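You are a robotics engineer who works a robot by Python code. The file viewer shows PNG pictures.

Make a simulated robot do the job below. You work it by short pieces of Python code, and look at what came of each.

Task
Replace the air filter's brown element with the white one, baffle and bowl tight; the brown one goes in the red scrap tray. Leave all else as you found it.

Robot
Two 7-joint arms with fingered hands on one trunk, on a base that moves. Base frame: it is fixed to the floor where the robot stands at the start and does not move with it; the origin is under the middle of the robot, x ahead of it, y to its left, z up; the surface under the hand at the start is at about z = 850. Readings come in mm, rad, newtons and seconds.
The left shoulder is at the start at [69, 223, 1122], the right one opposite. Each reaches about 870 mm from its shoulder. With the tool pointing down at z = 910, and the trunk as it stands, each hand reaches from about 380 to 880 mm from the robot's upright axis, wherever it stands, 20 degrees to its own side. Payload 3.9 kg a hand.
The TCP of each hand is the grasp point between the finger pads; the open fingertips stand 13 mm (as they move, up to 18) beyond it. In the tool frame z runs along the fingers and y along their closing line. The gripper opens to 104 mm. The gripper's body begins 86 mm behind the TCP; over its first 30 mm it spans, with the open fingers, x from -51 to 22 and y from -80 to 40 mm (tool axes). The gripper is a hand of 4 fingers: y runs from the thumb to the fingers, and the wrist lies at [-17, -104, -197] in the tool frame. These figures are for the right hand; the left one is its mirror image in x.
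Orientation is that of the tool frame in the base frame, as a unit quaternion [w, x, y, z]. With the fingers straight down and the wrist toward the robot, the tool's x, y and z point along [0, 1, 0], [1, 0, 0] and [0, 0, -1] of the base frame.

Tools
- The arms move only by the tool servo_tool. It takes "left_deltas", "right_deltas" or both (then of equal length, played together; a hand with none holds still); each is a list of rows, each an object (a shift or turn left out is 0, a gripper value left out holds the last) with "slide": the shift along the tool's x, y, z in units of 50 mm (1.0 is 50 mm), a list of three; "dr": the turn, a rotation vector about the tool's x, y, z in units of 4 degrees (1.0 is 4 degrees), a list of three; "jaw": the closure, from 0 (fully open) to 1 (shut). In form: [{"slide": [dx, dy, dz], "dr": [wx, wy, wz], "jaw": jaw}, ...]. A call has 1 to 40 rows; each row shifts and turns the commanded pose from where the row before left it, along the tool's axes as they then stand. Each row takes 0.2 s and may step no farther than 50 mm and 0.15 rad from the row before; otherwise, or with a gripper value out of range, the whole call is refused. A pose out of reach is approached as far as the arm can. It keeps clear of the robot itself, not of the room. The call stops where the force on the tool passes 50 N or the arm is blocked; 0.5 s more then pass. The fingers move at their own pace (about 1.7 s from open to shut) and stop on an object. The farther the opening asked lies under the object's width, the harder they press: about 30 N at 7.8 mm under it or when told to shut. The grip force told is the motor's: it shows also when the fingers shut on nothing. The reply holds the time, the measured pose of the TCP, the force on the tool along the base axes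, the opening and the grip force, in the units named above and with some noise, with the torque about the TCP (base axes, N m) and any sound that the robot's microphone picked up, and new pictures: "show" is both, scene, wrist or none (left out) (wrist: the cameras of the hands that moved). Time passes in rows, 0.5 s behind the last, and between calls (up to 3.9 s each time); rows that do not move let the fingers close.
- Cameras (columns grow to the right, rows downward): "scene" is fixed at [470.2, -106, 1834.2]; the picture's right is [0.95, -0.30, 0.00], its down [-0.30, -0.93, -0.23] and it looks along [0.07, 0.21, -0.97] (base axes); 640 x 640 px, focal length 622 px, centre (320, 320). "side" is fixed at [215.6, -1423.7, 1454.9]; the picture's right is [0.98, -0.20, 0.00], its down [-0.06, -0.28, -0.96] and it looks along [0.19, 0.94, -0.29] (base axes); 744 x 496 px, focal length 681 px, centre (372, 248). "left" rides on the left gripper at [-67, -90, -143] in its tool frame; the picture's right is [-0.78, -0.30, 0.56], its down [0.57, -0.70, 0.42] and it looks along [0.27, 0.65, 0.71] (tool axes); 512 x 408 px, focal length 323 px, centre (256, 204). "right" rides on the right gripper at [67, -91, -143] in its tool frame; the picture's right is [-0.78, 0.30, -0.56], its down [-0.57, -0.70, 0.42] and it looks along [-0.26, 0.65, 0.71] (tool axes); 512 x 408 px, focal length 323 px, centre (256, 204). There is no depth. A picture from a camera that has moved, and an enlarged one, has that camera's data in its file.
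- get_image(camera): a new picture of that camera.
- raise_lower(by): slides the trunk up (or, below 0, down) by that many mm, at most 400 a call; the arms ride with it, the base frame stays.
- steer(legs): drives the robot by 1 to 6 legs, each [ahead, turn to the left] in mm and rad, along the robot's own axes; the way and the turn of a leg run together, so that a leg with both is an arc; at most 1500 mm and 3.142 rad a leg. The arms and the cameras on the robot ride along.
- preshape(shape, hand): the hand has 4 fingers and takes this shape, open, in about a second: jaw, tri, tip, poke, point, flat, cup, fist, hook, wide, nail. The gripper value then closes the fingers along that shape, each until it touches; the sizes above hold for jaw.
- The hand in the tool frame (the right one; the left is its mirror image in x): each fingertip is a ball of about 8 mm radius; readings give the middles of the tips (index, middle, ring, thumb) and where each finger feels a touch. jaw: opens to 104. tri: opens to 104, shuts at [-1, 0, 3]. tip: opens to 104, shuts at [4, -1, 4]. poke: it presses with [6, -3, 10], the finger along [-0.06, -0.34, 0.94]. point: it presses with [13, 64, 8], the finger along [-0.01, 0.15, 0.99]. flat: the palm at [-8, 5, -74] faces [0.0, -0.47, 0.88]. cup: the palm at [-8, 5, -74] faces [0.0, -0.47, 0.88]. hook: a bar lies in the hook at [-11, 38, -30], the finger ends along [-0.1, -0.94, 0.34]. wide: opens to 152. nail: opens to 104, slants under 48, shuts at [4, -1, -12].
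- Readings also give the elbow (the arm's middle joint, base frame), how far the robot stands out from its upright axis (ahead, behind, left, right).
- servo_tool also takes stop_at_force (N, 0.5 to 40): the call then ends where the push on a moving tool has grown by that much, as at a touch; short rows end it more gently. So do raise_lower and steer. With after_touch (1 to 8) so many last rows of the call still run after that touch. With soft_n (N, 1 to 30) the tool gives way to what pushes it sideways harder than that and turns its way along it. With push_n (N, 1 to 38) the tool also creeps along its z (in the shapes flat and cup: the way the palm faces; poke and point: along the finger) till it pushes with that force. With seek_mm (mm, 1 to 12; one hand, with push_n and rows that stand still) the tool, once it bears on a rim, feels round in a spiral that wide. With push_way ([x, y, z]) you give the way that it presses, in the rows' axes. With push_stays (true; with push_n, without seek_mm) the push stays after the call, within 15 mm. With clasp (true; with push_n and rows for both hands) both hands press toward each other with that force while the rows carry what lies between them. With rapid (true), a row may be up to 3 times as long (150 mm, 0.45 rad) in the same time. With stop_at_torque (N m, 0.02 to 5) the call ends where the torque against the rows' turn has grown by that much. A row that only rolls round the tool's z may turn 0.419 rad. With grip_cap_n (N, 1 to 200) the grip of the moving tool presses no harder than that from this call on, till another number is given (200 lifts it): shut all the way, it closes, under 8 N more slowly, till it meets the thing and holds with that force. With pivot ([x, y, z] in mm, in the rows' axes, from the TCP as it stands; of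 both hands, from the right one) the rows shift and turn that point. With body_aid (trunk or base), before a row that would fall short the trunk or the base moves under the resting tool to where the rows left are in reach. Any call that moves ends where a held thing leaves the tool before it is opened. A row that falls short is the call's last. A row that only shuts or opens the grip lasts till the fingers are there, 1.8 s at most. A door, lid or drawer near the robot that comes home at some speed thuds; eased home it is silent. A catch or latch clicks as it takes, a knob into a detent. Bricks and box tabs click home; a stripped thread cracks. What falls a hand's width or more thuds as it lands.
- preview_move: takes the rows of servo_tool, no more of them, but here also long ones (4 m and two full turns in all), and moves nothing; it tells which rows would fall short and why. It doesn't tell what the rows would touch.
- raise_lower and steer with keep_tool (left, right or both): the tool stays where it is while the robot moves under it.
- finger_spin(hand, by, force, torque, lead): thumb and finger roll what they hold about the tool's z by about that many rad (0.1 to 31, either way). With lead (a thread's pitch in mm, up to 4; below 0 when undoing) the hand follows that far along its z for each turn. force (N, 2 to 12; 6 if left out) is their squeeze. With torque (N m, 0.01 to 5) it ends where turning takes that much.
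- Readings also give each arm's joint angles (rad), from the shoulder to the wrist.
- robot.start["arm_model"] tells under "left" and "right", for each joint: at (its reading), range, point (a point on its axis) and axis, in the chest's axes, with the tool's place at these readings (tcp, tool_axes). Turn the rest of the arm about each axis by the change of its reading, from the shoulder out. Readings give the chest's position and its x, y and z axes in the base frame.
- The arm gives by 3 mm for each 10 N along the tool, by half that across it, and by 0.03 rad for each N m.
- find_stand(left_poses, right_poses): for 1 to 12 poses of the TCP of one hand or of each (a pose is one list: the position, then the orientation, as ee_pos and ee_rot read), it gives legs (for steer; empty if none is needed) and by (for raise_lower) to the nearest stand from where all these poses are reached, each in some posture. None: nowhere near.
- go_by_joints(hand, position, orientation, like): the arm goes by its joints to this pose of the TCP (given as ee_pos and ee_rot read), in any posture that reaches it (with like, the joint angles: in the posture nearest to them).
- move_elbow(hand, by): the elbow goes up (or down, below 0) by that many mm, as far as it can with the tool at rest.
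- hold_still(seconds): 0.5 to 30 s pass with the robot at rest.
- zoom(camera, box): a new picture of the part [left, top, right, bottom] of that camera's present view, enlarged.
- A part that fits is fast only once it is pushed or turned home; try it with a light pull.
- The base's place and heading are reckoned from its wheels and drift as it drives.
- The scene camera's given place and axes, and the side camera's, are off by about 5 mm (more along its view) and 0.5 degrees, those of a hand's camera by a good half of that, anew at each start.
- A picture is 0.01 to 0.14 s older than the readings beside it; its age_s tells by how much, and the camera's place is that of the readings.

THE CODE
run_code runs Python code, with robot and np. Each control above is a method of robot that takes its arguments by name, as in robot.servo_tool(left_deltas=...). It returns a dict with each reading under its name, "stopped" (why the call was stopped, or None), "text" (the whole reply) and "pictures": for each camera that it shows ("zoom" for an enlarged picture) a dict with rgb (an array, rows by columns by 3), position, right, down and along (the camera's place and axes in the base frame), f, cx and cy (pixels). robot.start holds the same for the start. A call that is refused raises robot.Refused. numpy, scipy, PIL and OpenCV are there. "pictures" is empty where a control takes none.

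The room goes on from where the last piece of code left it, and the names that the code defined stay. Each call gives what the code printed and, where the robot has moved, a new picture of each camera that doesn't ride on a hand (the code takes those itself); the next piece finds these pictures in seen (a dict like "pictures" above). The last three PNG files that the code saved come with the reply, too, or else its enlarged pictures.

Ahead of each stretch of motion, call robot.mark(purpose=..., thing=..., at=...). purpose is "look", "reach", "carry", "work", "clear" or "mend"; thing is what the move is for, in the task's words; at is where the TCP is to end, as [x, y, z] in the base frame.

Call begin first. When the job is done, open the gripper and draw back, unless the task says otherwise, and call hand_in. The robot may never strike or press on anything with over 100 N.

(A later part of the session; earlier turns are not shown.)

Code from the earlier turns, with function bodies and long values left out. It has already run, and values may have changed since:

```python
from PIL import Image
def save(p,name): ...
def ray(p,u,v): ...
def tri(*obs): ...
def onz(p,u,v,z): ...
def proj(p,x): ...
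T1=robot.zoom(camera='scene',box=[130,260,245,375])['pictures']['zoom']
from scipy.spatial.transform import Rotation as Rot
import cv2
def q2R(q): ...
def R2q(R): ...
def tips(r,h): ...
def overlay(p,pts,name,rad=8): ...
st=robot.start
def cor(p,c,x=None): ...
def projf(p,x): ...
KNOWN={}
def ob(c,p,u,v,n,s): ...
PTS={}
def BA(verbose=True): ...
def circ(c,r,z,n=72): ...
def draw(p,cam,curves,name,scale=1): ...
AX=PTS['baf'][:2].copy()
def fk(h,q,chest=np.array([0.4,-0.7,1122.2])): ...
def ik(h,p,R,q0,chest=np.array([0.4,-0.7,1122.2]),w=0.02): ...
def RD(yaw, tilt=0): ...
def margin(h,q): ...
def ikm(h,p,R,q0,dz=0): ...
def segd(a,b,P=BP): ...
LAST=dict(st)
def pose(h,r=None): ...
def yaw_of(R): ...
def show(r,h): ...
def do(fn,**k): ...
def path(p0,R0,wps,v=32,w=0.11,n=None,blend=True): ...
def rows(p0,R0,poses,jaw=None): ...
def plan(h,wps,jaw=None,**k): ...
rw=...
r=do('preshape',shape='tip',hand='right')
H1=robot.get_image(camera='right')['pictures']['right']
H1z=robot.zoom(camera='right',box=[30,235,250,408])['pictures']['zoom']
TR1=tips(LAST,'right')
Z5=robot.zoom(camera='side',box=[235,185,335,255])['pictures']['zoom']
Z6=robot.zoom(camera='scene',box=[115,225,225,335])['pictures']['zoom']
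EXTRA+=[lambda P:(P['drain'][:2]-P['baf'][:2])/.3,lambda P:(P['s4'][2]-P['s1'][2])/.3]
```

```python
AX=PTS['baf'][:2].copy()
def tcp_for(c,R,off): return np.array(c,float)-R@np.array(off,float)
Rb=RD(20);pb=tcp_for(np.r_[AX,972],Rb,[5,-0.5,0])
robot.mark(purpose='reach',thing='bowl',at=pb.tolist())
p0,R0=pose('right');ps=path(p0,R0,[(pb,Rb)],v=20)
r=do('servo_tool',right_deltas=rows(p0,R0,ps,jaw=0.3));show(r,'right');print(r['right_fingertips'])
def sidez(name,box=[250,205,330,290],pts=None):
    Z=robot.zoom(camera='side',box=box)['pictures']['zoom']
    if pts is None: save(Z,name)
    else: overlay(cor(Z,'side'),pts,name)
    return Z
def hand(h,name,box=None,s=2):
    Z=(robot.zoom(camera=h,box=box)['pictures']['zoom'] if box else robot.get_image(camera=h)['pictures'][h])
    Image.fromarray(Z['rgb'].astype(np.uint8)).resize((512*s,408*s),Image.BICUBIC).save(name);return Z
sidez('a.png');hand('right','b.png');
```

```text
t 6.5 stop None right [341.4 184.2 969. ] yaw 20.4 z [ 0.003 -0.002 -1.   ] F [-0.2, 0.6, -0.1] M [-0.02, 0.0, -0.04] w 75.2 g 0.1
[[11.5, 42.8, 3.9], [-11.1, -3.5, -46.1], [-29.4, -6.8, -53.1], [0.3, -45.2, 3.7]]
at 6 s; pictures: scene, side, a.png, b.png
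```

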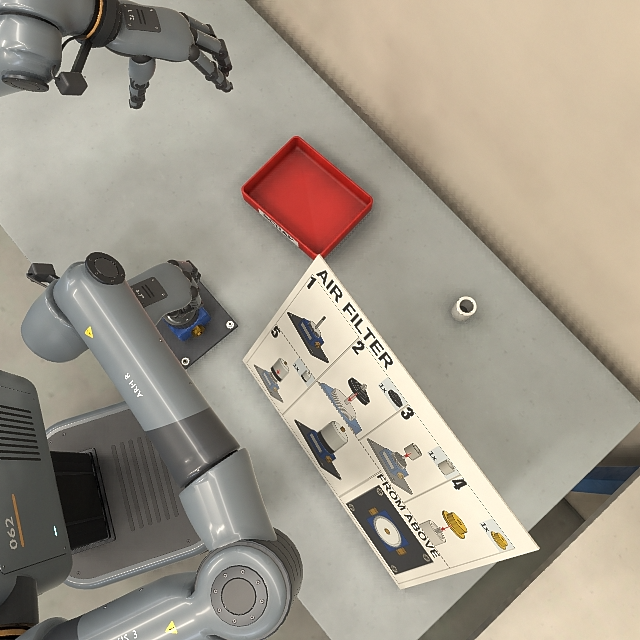

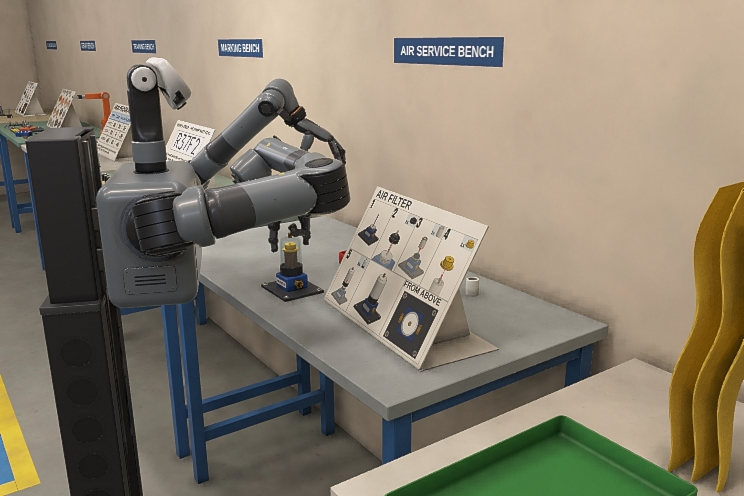

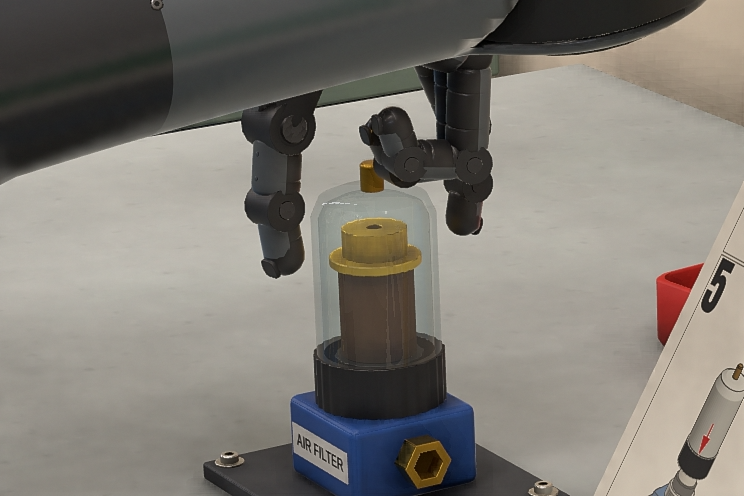

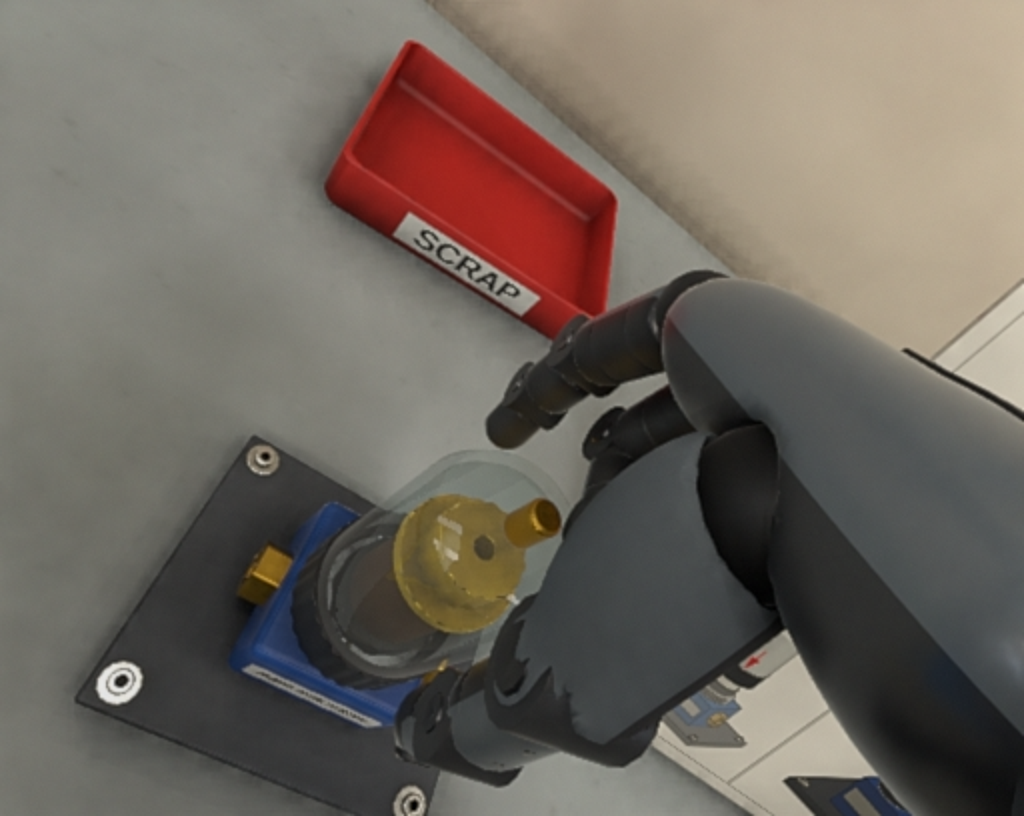

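```python
def apply(p,R,rws,pivot=None):
    for row in rws:
        s=np.array(row.get('slide',[0,0,0]))*50;d=Rot.from_rotvec(np.array(row.get('dr',[0,0,0]))*np.radians(4)).as_matrix()
        pv=np.zeros(3) if pivot is None else np.array(pivot,float)
        p=p+R@s+R@pv-R@d@pv;R=R@d
    return p,R
CMD={'left':pose('left',st),'right':apply(*apply(*pose('right',st),rw),rows(p0,R0,ps))}
print(CMD['right'][0],yaw_of(CMD['right'][1]))
def sv(h,rws,**k):
    r=do('servo_tool',**{h+'_deltas':rws},**k)
    if r['stopped'] or 'push_n' in k or 'soft_n' in k: CMD[h]=pose(h,r)
    else: CMD[h]=apply(*CMD[h],rws,k.get('pivot'))
    show(r,h);return r
def mv(h,wps,jaw=None,v=32,w=0.11,n=None,**k):
    p0,R0=CMD[h];return sv(h,rows(p0,R0,path(p0,R0,wps,v=v,w=w,n=n),jaw),**k)
p0,R0=CMD['right']
rr=rows(p0,R0,[(tcp_for(np.r_[AX,972],Rb,[5.5,-0.8,0])+[-0.5,0.3,0],Rb)],jaw=0.38)+[{'jaw':1.0},{},{}]
r=sv('right',rr,grip_cap_n=30);print(r['text'])
sidez('a.png');hand('right','b.png');
```

```text
[340.44830658 184.55305161 970.21036581] 20.20961431266353
t 9.3 stop None right [340.3 185.1 971.4] yaw 19.5 z [ 0.005 -0.003 -1.   ] F [-0.6, 1.8, 0.3] M [-0.02, 0.01, -0.11] w 39.6 g 30.2
time: 9.3
left_ee_pos: [444.0, 412.7, 1115.9]
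left_ee_rot: [0.0, 0.707, 0.707, -0.001]
left_wrist_force: [0.0, -0.4, 0.2]
left_mean force: [-0.05, -0.12, -0.07]
left_moment: [0.02, 0.03, 0.02]
left_gripper_width: 103.6
left_grasp_force: 0.1
left_shape: jaw
left_fingertips: [[-12.6, 59.3, 3.0], [11.5, 60.2, 3.8], [34.8, 60.1, -0.1], [-0.2, -59.9, 1.1]]
left_joint angles: [-0.028, 1.361, 0.709, 2.211, 1.459, -1.686, 0.494]
left_elbow: [87.6, 511.4, 1082.0]
right_ee_pos: [340.3, 185.1, 971.4]
right_ee_rot: [0.003, 0.577, 0.817, 0.0]
right_wrist_force: [-0.6, 1.8, 0.3]
right_mean force: [-0.53, 1.52, -0.05]
right_moment: [-0.02, 0.01, -0.11]
right_gripper_width: 39.6
right_grasp_force: 30.2
right_shape: tip
right_fingertips: [[9.2, 29.2, 4.0], [-11.1, -3.4, -54.6], [-30.3, -6.1, -61.9], [-2.6, -32.2, 3.0]]
right_touch: [[8.2, 25.0, 3.9], -, -, [0.0, -25.7, 3.0]]
right_joint angles: [1.726, 0.337, -1.194, 1.876, -2.04, 1.585, -1.602]
right_elbow: [373.7, -181.9, 1191.9]
right joints allow a turn about the tool's z of: [1.396, -1.047]
trunk travel left (down, up): [-575.0, 365.0]
robot x, y, heading: [0.6, 0.1, -0.003]
stands out: [522.0, 235.0, 581.0, 284.0]
chest position: [0.4, 0.6, 1120.2]
chest axes: [[1.0, 0.0002, -0.0001], [-0.0002, 1.0, -0.0006], [0.0001, 0.0006, 1.0]]
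at 9 s; pictures: scene, side, a.png, b.png
```

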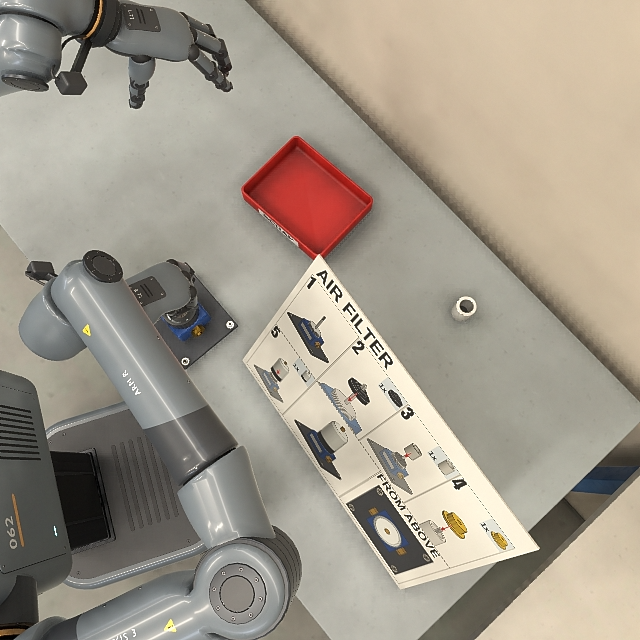

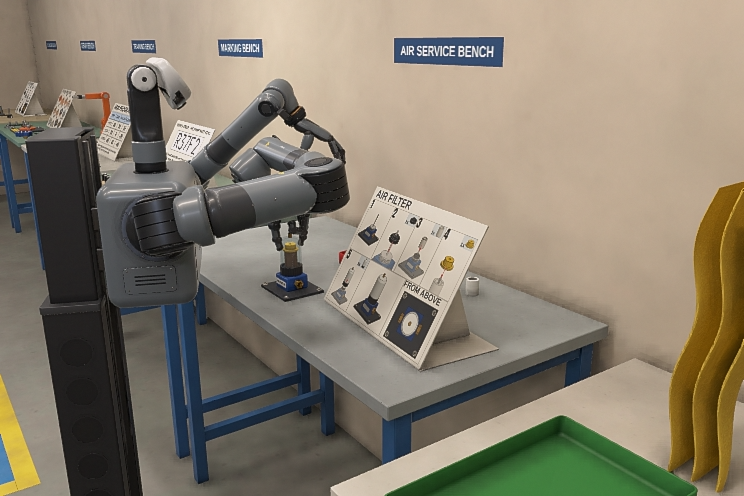

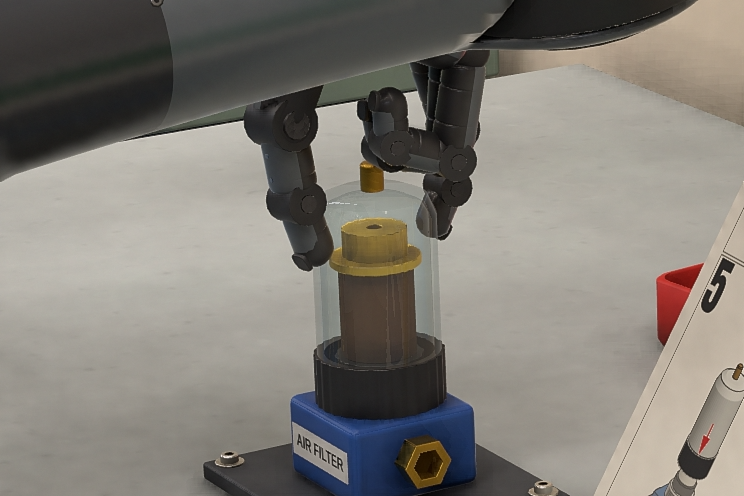

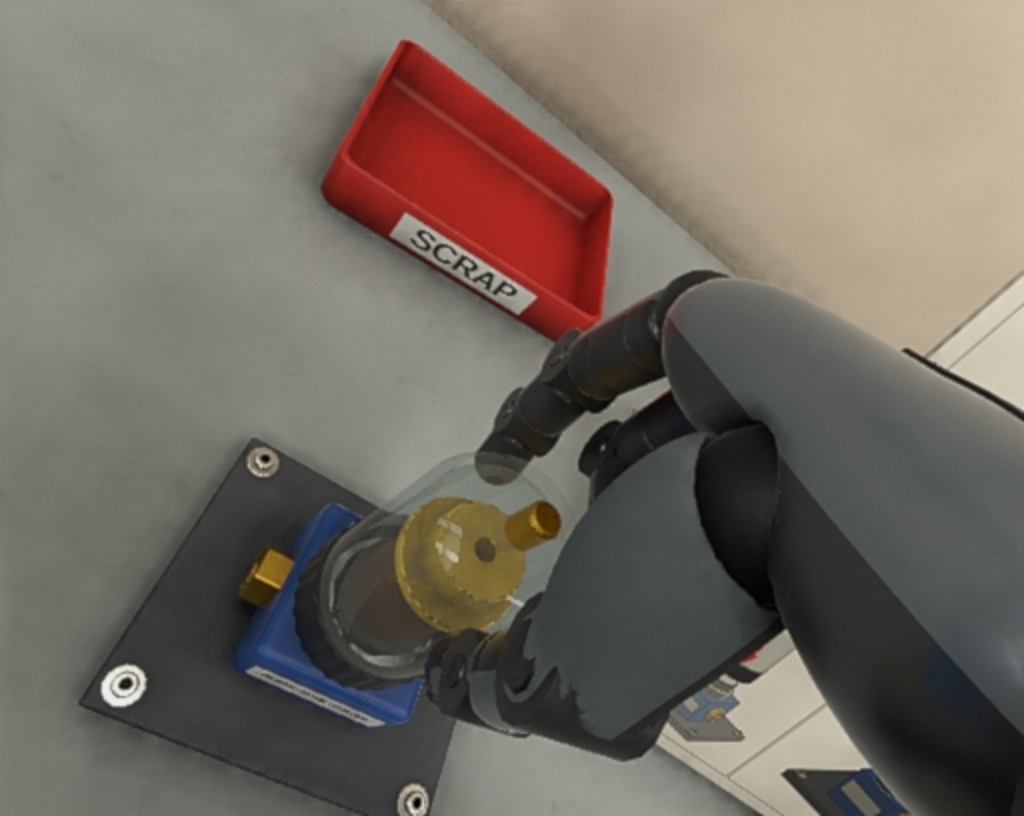

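```python
robot.mark(purpose='work',thing='bowl',at=CMD['right'][0].tolist())
Hb0=robot.zoom(camera='right',box=[100,215,300,375])['pictures']['zoom']
Sb0=robot.zoom(camera='side',box=[260,225,322,290])['pictures']['zoom']
best=0
for i in range(6):
    r=sv('right',[{'dr':[0,0,-0.375]}]*2,pivot=[5,-0.7,0])
    m=-r['right_moment'][2];print(r['right_fingertips'][0],r['right_fingertips'][3],[l for l in r['text'].split('\n') if 'sound' in l or 'touch' in l])
    if r['stopped'] or m>1.3 or (i>0 and m<best-0.05): break
    best=max(best,m)
Hb1=robot.zoom(camera='right',box=[100,215,300,375])['pictures']['zoom']
Sb1=robot.zoom(camera='side',box=[260,225,322,290])['pictures']['zoom']
Image.fromarray(np.hstack([Hb0['rgb'],Hb1['rgb']]).astype(np.uint8)).save('a.png')
Image.fromarray(np.hstack([Sb0['rgb'],Sb1['rgb']]).astype(np.uint8)).save('b.png')
```

```text
t 10.0 stop None right [341.3 185.4 971.1] yaw 22.2 z [ 0.004 -0.005 -1.   ] F [0.3, -0.3, 1.5] M [-0.01, 0.06, -0.31] w 39.7 g 29.9
[9.2, 29.2, 4.0] [0.5, -32.3, 2.7] ['right_touch: [[8.9, 24.9, 3.7], -, -, [1.1, -27.3, 3.0]]']
t 10.6 stop None right [341.5 185.5 971.2] yaw 25.0 z [ 0.    -0.007 -1.   ] F [0.6, -1.4, -0.3] M [-0.01, 0.02, -0.35] w 39.9 g 29.9
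[9.2, 29.2, 4.0] [0.5, -32.3, 2.7] ['right_touch: [[9.1, 25.4, 4.1], -, -, [0.1, -26.3, 3.0]]']
t 11.2 stop None right [341.8 185.7 971.2] yaw 28.2 z [ 0.    -0.007 -1.   ] F [0.4, -3.0, -0.2] M [-0.06, 0.04, -0.36] w 39.9 g 30.2
[9.2, 29.2, 4.0] [0.5, -32.3, 2.7] ['right_touch: [[8.9, 25.3, 3.6], -, -, [0.9, -27.0, 3.1]]']
t 11.9 stop None right [342.1 184.1 972.4] yaw 31.3 z [-0.002  0.001 -1.   ] F [-0.6, -1.6, -0.6] M [-0.04, 0.0, -0.33] w 39.9 g 30.2
[9.2, 29.2, 4.0] [0.5, -32.3, 2.7] ['right_touch: [[8.6, 24.9, 3.3], -, -, [0.6, -27.0, 3.1]]']
t 12.7 stop None right [342.2 184.6 972.4] yaw 34.7 z [-0.005 -0.002 -1.   ] F [-0.9, -4.0, 0.8] M [-0.02, 0.01, -0.25] w 39.8 g 30.4
[9.2, 29.2, 4.0] [0.5, -32.3, 2.7] ['right_touch: [[7.6, 24.5, 3.6], -, -, [0.8, -27.0, 3.2]]']
at 13 s; pictures: scene, side, a.png, b.png
```

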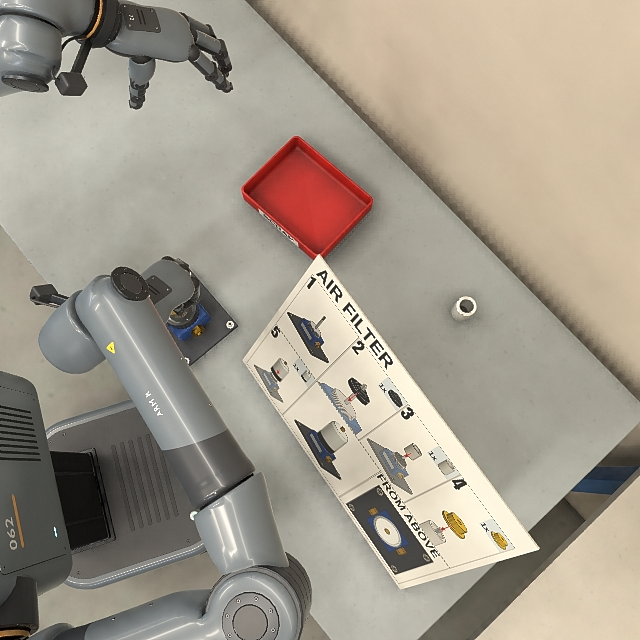

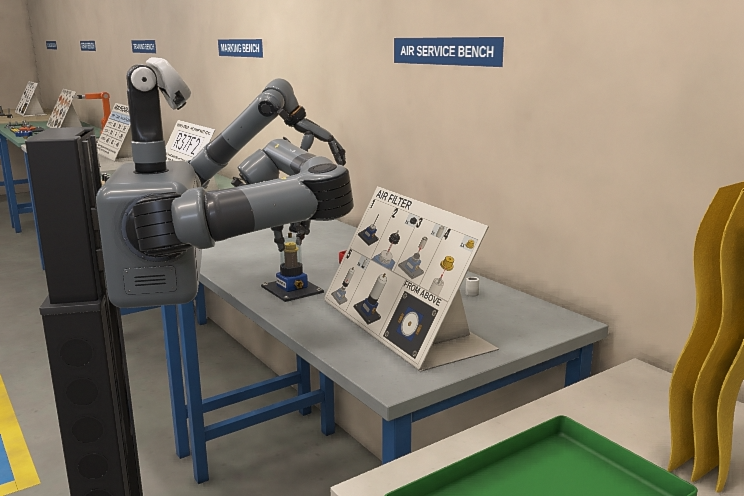

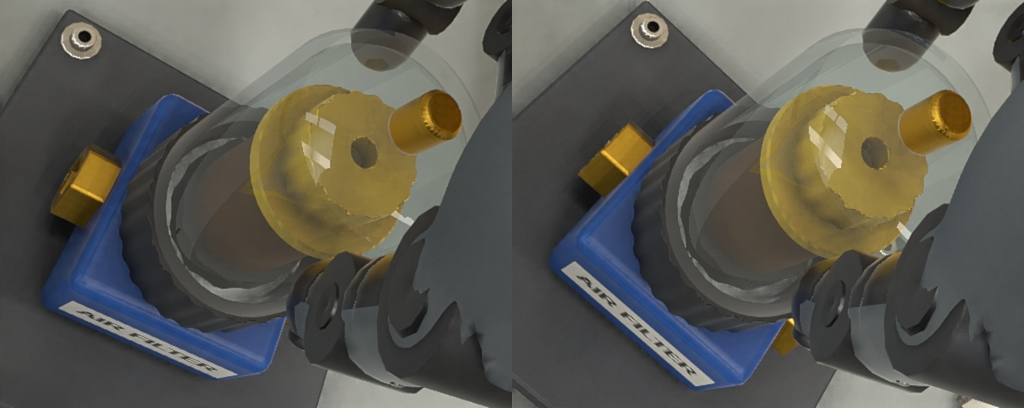

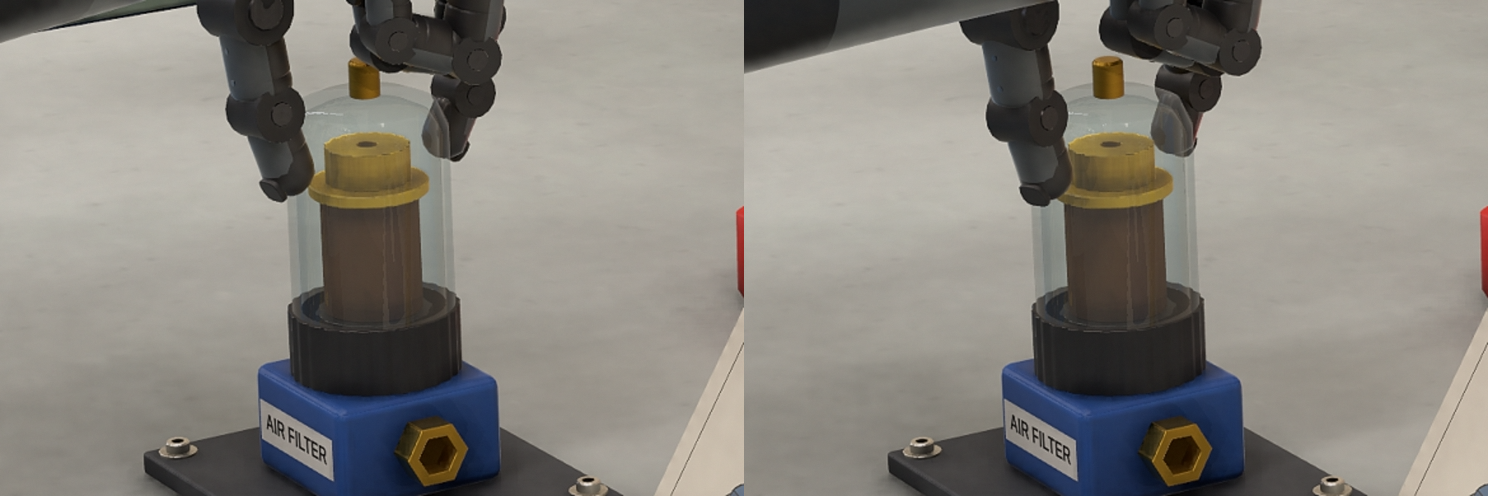

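```python
r=do('finger_spin',hand='right',by=-6.28,force=12,lead=-2.5);print(r['text']);CMD['right']=pose('right')
Sb2=robot.zoom(camera='side',box=[260,225,322,290])['pictures']['zoom']
Hb2=robot.zoom(camera='right',box=[100,215,300,375])['pictures']['zoom']
Image.fromarray(np.hstack([Hb1['rgb'],Hb2['rgb']]).astype(np.uint8)).save('a.png')
Image.fromarray(np.hstack([Sb0['rgb'],Sb2['rgb']]).astype(np.uint8)).save('b.png')
```

```text
time: 77.6
left_ee_pos: [444.1, 413.5, 1115.8]
left_ee_rot: [0.0, 0.708, 0.706, 0.0]
left_wrist_force: [-0.2, -0.4, -0.8]
left_mean force: [0.04, 0.23, -0.06]
left_moment: [0.01, 0.0, 0.01]
left_gripper_width: 103.6
left_grasp_force: 0.1
left_shape: jaw
left_fingertips: [[-12.6, 59.3, 3.0], [11.5, 60.2, 3.8], [34.8, 60.1, -0.1], [-0.2, -59.9, 1.1]]
left_joint angles: [-0.028, 1.361, 0.709, 2.211, 1.459, -1.686, 0.494]
left_elbow: [89.5, 508.4, 1078.3]
right_ee_pos: [338.6, 188.3, 977.2]
right_ee_rot: [0.007, 0.468, 0.884, -0.004]
right_wrist_force: [-0.6, -1.3, -0.1]
right_mean force: [0.1, 0.03, 0.03]
right_moment: [-0.03, 0.01, -0.02]
right_gripper_width: 59.7
right_grasp_force: 0.1
right_shape: tip
right_fingertips: [[9.5, 35.3, 3.9], [-10.7, -2.6, -45.8], [-29.9, -6.4, -53.7], [-1.2, -38.3, 2.7]]
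right_joint angles: [1.847, 0.44, -1.288, 1.902, -1.913, 1.314, -1.796]
right_elbow: [366.0, -200.1, 1231.6]
trunk travel left (down, up): [-573.0, 367.0]
robot x, y, heading: [0.6, 0.1, -0.003]
stands out: [522.0, 235.0, 581.0, 289.0]
chest position: [1.8, 0.6, 1119.1]
chest axes: [[1.0, 0.0, -0.0001], [0.0, 1.0, -0.0002], [0.0001, 0.0002, 1.0]]
fingers rolled: -6.283
strokes: 6
at 78 s; pictures: scene, side, a.png, b.png
```

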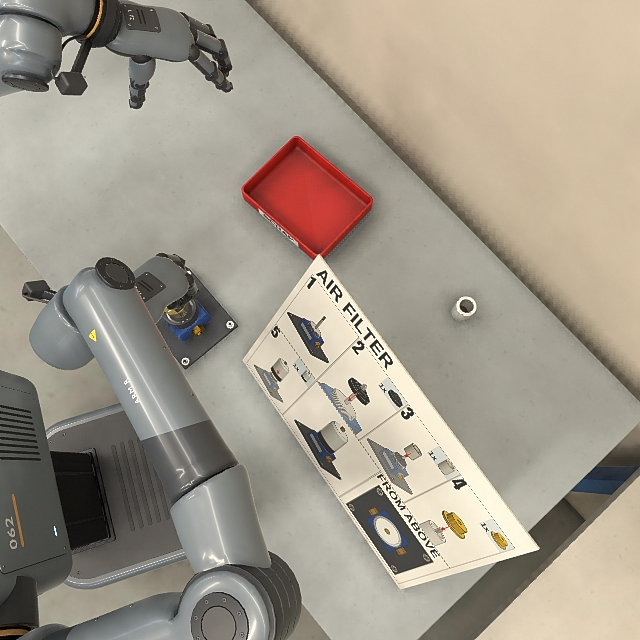

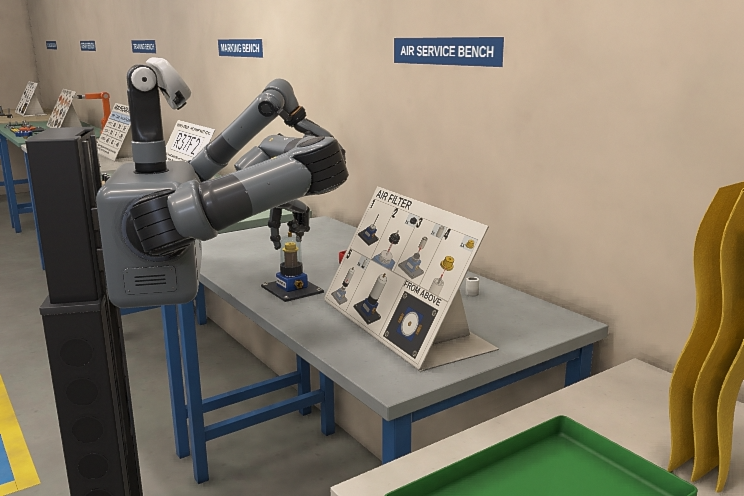

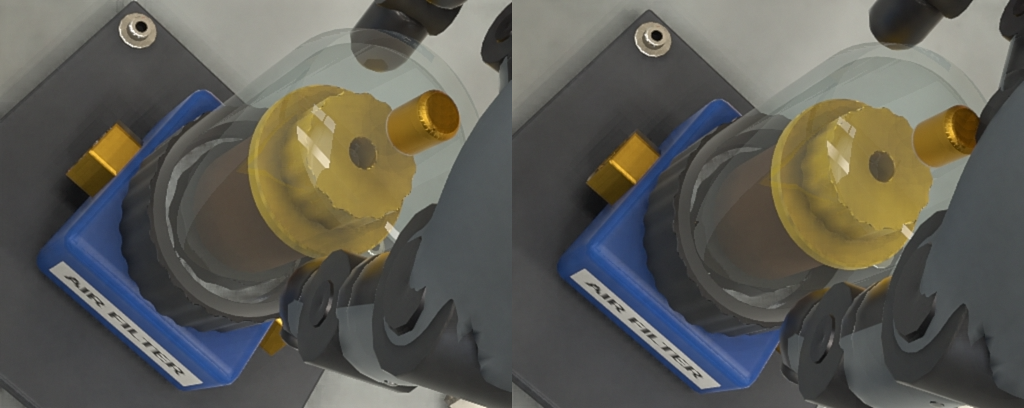

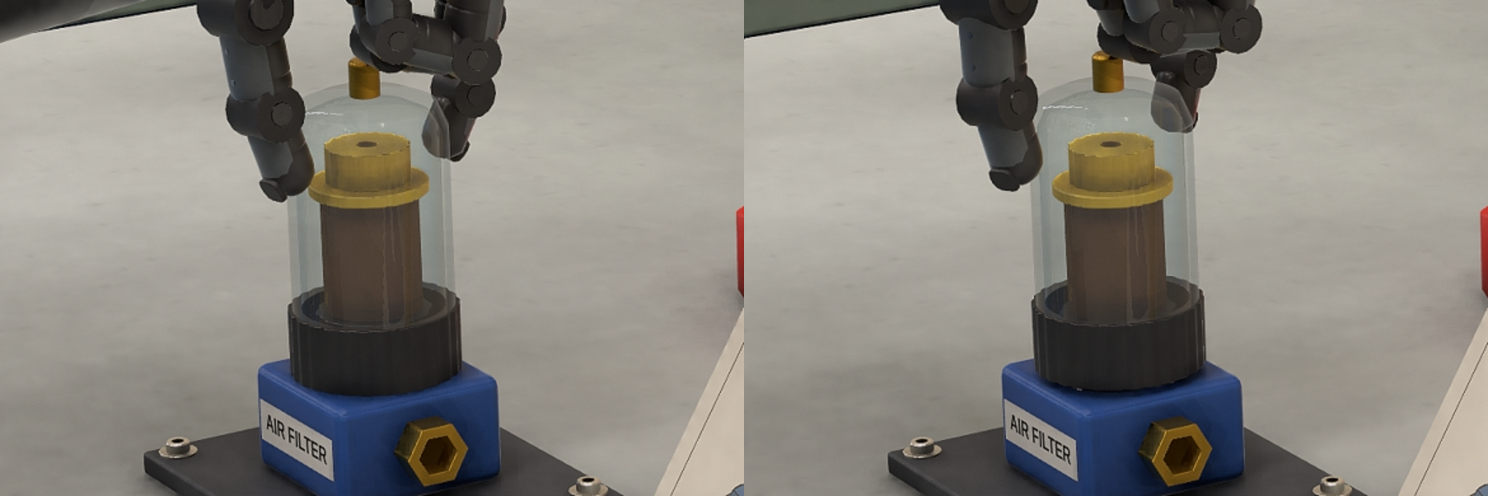

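```python
def shift(A,B,box,m=40):
    a=A['rgb'].astype(np.float32);b=B['rgb'].astype(np.float32);l,t,r_,bt=box
    t0=max(0,t-m);res=cv2.matchTemplate(b[t0:bt+m,l-6:r_+6],a[t:bt,l:r_],cv2.TM_CCOEFF_NORMED)
    j,i=np.unravel_index(res.argmax(),res.shape)
    def sub(v,k): return 0 if k in(0,len(v)-1) else 0.5*(v[k-1]-v[k+1])/(v[k-1]-2*v[k]+v[k+1])
    return round(i-6+sub(res[j],i),2),round(j+t0-t+sub(res[:,i],j),2),round(float(res.max()),2)
q=cor(Sb0,'side');k=projf(q,np.r_[AX,990])[1]-projf(q,np.r_[AX,991])[1];print('px/mm',k)
print(shift(Sb0,Sb2,[342,78,384,108]),shift(Sb0,Sb2,[330,312,420,345],15),shift(Sb0,Sb2,[335,128,405,160],15))
```

```text
px/mm 2.9863157197360124
(np.float64(-0.35), np.float64(-6.31), 0.99) (np.float64(-0.02), np.float64(-6.13), 0.87) (np.float64(0.03), np.float64(-0.09), 0.98)
at 78 s; pictures: none, as the robot has not moved
```

```python
p0,R0=CMD['right'];Rn=RD(yaw_of(R0))
r=mv('right',[(tcp_for(np.r_[AX,973.5],Rn,[3.5,-0.7,0]),Rn)],n=2)
r=do('finger_spin',hand='right',by=-12.6,force=10,lead=-2.0);show(r,'right');print(r['text'].split('chest axes')[1]);CMD['right']=pose('right')
Sb3=robot.zoom(camera='side',box=[260,225,322,290])['pictures']['zoom']
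Hb3=robot.zoom(camera='right',box=[100,215,300,375])['pictures']['zoom']
Image.fromarray(np.hstack([Hb2['rgb'],Hb3['rgb']]).astype(np.uint8)).save('a.png')
Image.fromarray(np.hstack([Sb0['rgb'],Sb3['rgb']]).astype(np.uint8)).save('b.png')
print(shift(Sb0,Sb3,[342,78,384,108]),shift(Sb0,Sb3,[330,312,420,345],40))
```

```text
t 78.3 stop None right [338.7 187.3 973.9] yaw 34.1 z [ 0.004 -0.002 -1.   ] F [1.1, -0.7, 1.0] M [-0.03, -0.02, 0.0] w 59.7 g 0.1
t 146.6 stop None right [337.  189.9 980.3] yaw 64.1 z [ 0.013 -0.007 -1.   ] F [-0.4, 0.9, 0.7] M [0.01, -0.02, 0.0] w 64.9 g 0.1
: [[1.0, 0.0, -0.0001], [0.0, 1.0, -0.0002], [0.0001, 0.0002, 1.0]]
fingers rolled: -6.807
strokes: 7
(np.float64(-0.72), np.float64(-12.51), 0.68) (np.float64(-0.68), np.float64(-12.37), 0.85)
at 147 s; pictures: scene, side, a.png, b.png
```

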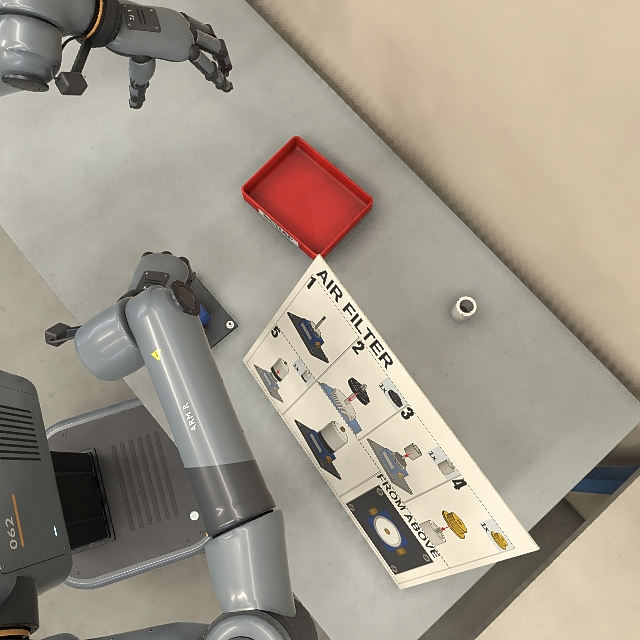

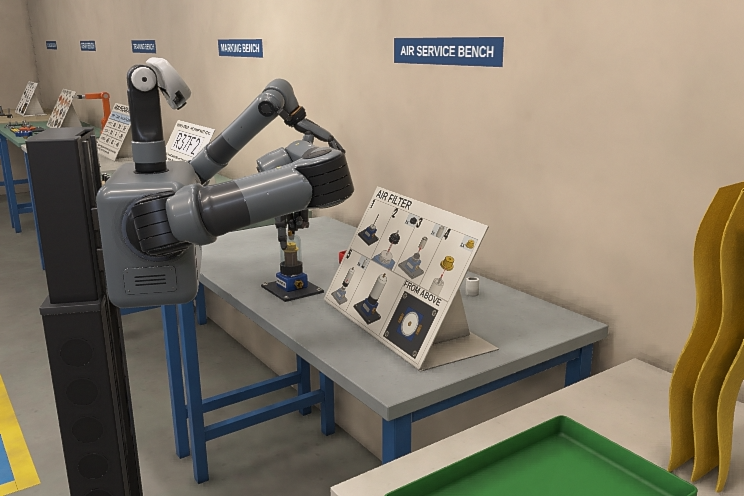

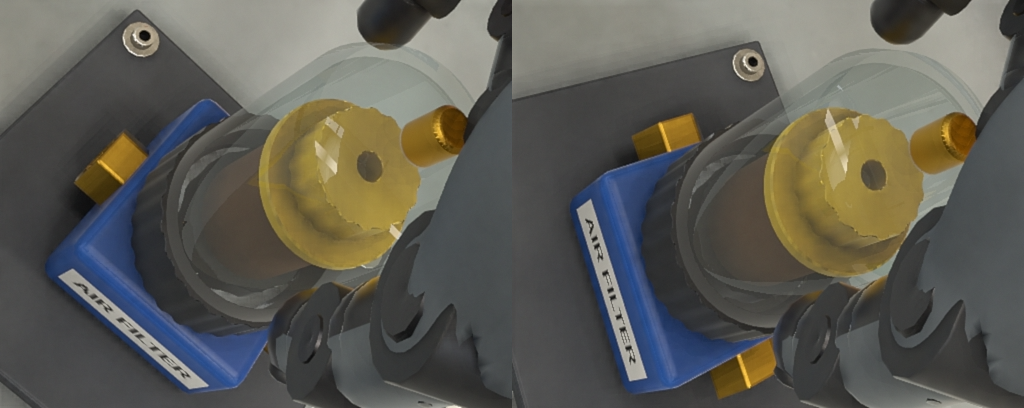

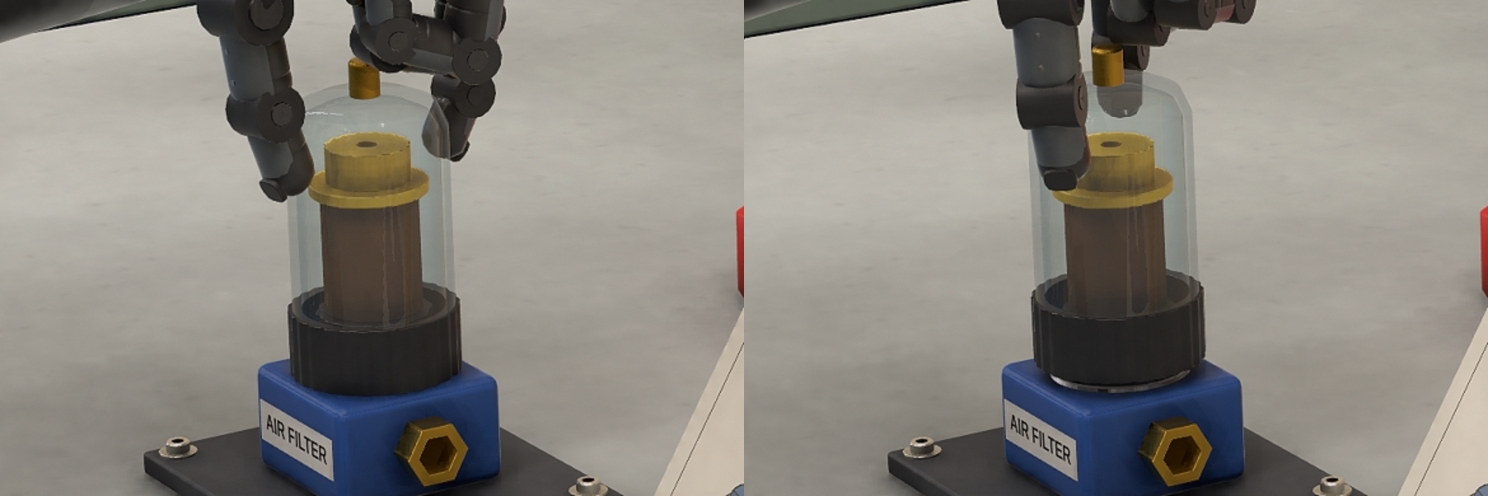

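```python
def ease(n):
    vel=np.minimum(1,np.minimum(np.arange(n)+0.7,np.arange(n)[::-1]+0.7)/1.8);return np.cumsum(vel)/vel.sum()
def arc(h,y0,y1,z0,z1,off,ax=None,step=8.3,err0=None):
    ax=AX if ax is None else ax
    n=2
    while (np.diff(np.r_[0,ease(n)])*abs(y1-y0)).max()>step: n+=1
    out=[]
    for u in ease(n):
        R=RD(y0+(y1-y0)*u);p=tcp_for(np.r_[ax,z0+(z1-z0)*u],R,off)
        if err0 is not None: p=p+err0*(1-u)
        out.append((p,R))
    return out
OFFB=[4.8,-0.7,0]
def back(h,y1,z1,off):
    p0,R0=CMD[h];y0=yaw_of(R0);e=p0-tcp_for(np.r_[AX,p0[2]],RD(y0),off)
    return arc(h,y0,y1,p0[2],z1,off,err0=e,step=8.0)
ps=back('right',-30,975,OFFB)+arc('right',-30,65,975,977,OFFB)
print(len(ps),robot.preview_move(right_deltas=rows(*CMD['right'],ps))['text'])
q=np.array(LAST['right_joint angles'])
for y in [64,40,20,0,-15,-30,-45]:
    q,e=ik('right',np.r_[AX,975],RD(y),q,w=0.05);P=fk('right',q)[2];print(y,round(e,2),q.round(2),P[3].round(),P[5].round())
```

```text
27 every row is in reach
right fingertips at the last pose, as now bent (base frame): [[350.0, 225.0, 973.0], [352.0, 179.0, 1024.0], [368.0, 168.0, 1032.0], [327.0, 152.0, 975.0]]
64 0.0 [ 1.74  0.56 -1.31  1.9  -1.75  0.97 -2.44] [ 372. -246. 1213.] [ 308.   88. 1172.]
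40 0.0 [ 1.85  0.48 -1.32  1.91 -1.89  1.2  -1.89] [ 366. -213. 1238.] [ 269.  109. 1172.]
20 0.0 [ 1.93  0.37 -1.34  1.85 -1.88  1.41 -1.53] [ 359. -176. 1251.] [ 246.  138. 1172.]
0 0.0 [ 1.99  0.26 -1.35  1.74 -1.82  1.6  -1.24] [ 349. -139. 1255.] [ 234.  172. 1172.]
-15 0.0 [ 2.02  0.17 -1.36  1.62 -1.75  1.73 -1.04] [ 342. -114. 1252.] [ 233.  200. 1172.]
-30 0.0 [ 2.02  0.09 -1.37  1.5  -1.68  1.84 -0.86] [ 335.  -93. 1246.] [ 239.  227. 1172.]
-45 0.0 [ 2.02  0.02 -1.37  1.36 -1.6   1.94 -0.68] [ 329.  -76. 1236.] [ 252.  251. 1172.]
at 147 s; pictures: scene, side
```

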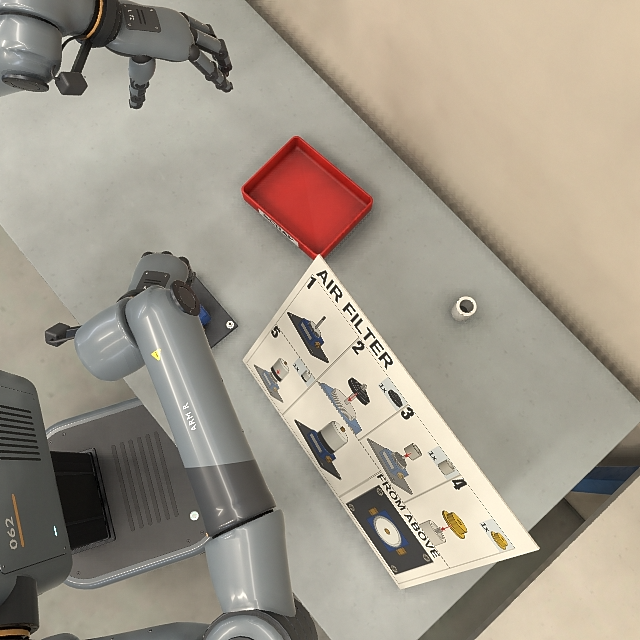

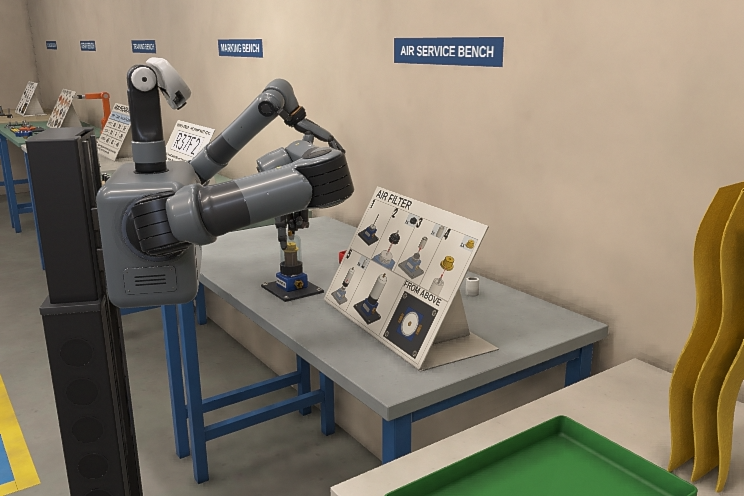

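```python
def still(n,jaw): return [{'slide':[0,0,1e-4*(-1)**i],'jaw':jaw} for i in range(n)]
def resid(h):
    p,R=pose(h);return (p-CMD[h][0]).round(1),np.degrees(Rot.from_matrix(R@CMD[h][1].T).as_rotvec()).round(2)
def rise(box=[330,312,420,345],ref=None,m=70):
    Z=robot.zoom(camera='side',box=[260,225,322,290])['pictures']['zoom'];s=shift(ref or Sb0,Z,box,m);return Z,round(-s[1]/2.986,2),s
hb=4.15;turned=0
r=sv('right',rows(*CMD['right'],back('right',-25,971+hb,OFFB),jaw=0.34));print(resid('right'))
def undo(h,y0,y1,z,pitch,off,jaw,cap,pull=2.0):
    ps=arc(h,y0,y1,z,z+pitch*abs(y1-y0)/360,off)
    for i,f in zip([-3,-2,-1],[.33,.67,1]): ps[i]=(ps[i][0]+[0,0,pull*f],ps[i][1])
    return still(4,jaw)+rows(*CMD[h],ps)
r=sv('right',undo('right',-25,60,971+hb,2,OFFB,0.7,12),grip_cap_n=12);print(resid('right'),r.get('right_touch'))
Z,hh,s=rise();print(hh,s);save(Z,'a.png')
```

```text
t 149.6 stop None right [337.8 183.6 976.1] yaw -24.9 z [ 0.003  0.002 -1.   ] F [0.5, 0.0, -0.1] M [0.01, -0.03, -0.02] w 73.1 g 0.1
(array([ 1.1, -0.9,  1. ]), array([ 0.12, -0.19,  0.09]))
t 153.7 stop None right [343.6 187.8 976.4] yaw 60.0 z [ 0.003 -0.003 -1.   ] F [-0.9, 2.8, -1.6] M [0.05, 0.01, -0.05] w 45.8 g 12.3
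(array([ 1. ,  0.4, -1.2]), array([-0.17, -0.19, -0.02])) [[8.1, 24.4, 3.4], None, None, [1.9, -28.5, 2.9]]
4.71 (np.float64(0.02), np.float64(-14.07), 0.89)
at 154 s; pictures: scene, side, a.png
```

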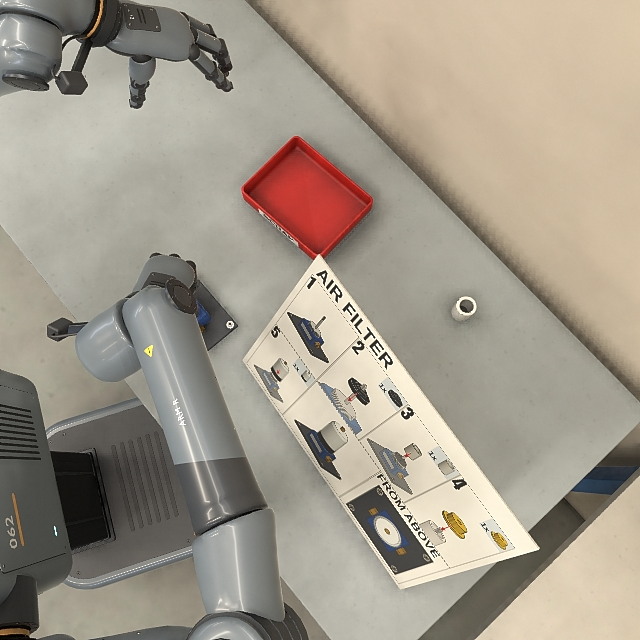

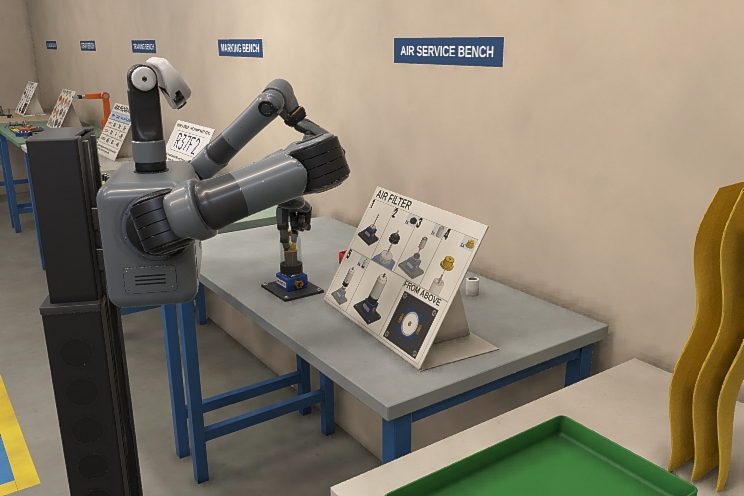

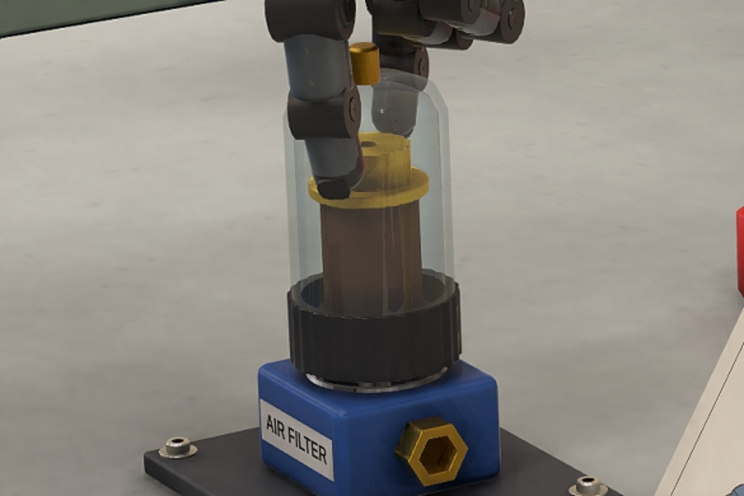

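```python
CMD['right']=(CMD['right'][0]+[0.9,-0.2,0],CMD['right'][1]);hb=4.65
def cycle_undo(h,y0,y1,z,pitch,off,jopen,jshut,pull):
    keep=CMD[h]
    a=still(2,jopen)+rows(*CMD[h],back(h,y0,z,off),jaw=jopen)
    CMD[h]=apply(*CMD[h],a);b=undo(h,y0,y1,z,pitch,off,jshut,0,pull);CMD[h]=keep
    return a+b
for i in range(8):
    r=sv('right',cycle_undo('right',-25,60,970.5+hb,2,OFFB,0.36,0.7,3.5))
    hb+=2*85/360;Z,hh,s=rise();print('  expect %.2f'%hb,'seen',hh,s[2],resid('right'))
    if r['stopped'] or hh>hb+0.6 or hh<hb-0.6 or r['right_wrist_force'][2]>-1.5: break
save(Z,'a.png');hand('right','b.png',[100,215,300,375]);
```

```text
t 162.3 stop None right [342.5 187.6 977.8] yaw 60.3 z [ 0.008 -0.    -1.   ] F [-0.6, 3.9, -5.1] M [0.02, -0.04, -0.07] w 44.8 g 11.8
  expect 5.12 seen 5.15 0.88 (array([-0.1,  0.2, -1.3]), array([-0.01, -0.47,  0.34]))
t 171.3 stop None right [343.6 187.6 978.8] yaw 60.2 z [ 0.007  0.002 -1.   ] F [-1.4, 3.1, -6.0] M [0.03, -0.06, -0.06] w 45.3 g 11.9
  expect 5.59 seen 5.58 0.86 (array([ 1. ,  0.2, -0.8]), array([ 0.13, -0.39,  0.2 ]))
t 180.5 stop None right [343.2 186.4 977.8] yaw 60.1 z [ 0.  0. -1.] F [-1.4, 3.7, -3.2] M [0.07, -0.01, -0.07] w 45.0 g 12.2
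  expect 6.07 seen 6.03 0.89 (array([ 0.6, -1. , -2.3]), array([-0.  ,  0.  ,  0.09]))
t 189.1 stop None right [345.3 185.1 978.6] yaw 60.0 z [ 0.005  0.005 -1.   ] F [0.0, 4.8, -3.9] M [0.04, -0.03, -0.1] w 45.3 g 12.0
  expect 6.54 seen 6.48 0.87 (array([ 2.7, -2.3, -1.9]), array([ 0.27, -0.31, -0.02]))
t 197.8 stop None right [345.1 186.2 979.3] yaw 60.5 z [ 0.008 -0.    -1.   ] F [-0.9, 6.5, -5.5] M [0.05, -0.03, -0.08] w 44.9 g 11.8
  expect 7.01 seen 6.88 0.85 (array([ 2.5, -1.2, -1.7]), array([-0.01, -0.47,  0.45]))
t 207.2 stop None right [345.  184.5 979.6] yaw 60.2 z [ 0.003  0.003 -1.   ] F [-1.0, 8.0, -3.8] M [0.1, -0.05, -0.12] w 45.7 g 12.0
  expect 7.48 seen 7.36 0.89 (array([ 2.4, -2.9, -1.9]), array([ 0.19, -0.17,  0.2 ]))
t 216.5 stop None right [346.  181.7 982.1] yaw 60.0 z [ 0.004  0.007 -1.   ] F [1.0, 2.5, 0.1] M [0.16, -0.08, -0.05] w 45.0 g 12.1
  expect 7.96 seen 8.97 0.84 (array([ 3.4, -5.7,  0.1]), array([ 0.41, -0.23, -0.02]))
at 217 s; pictures: scene, side, a.png, b.png
```

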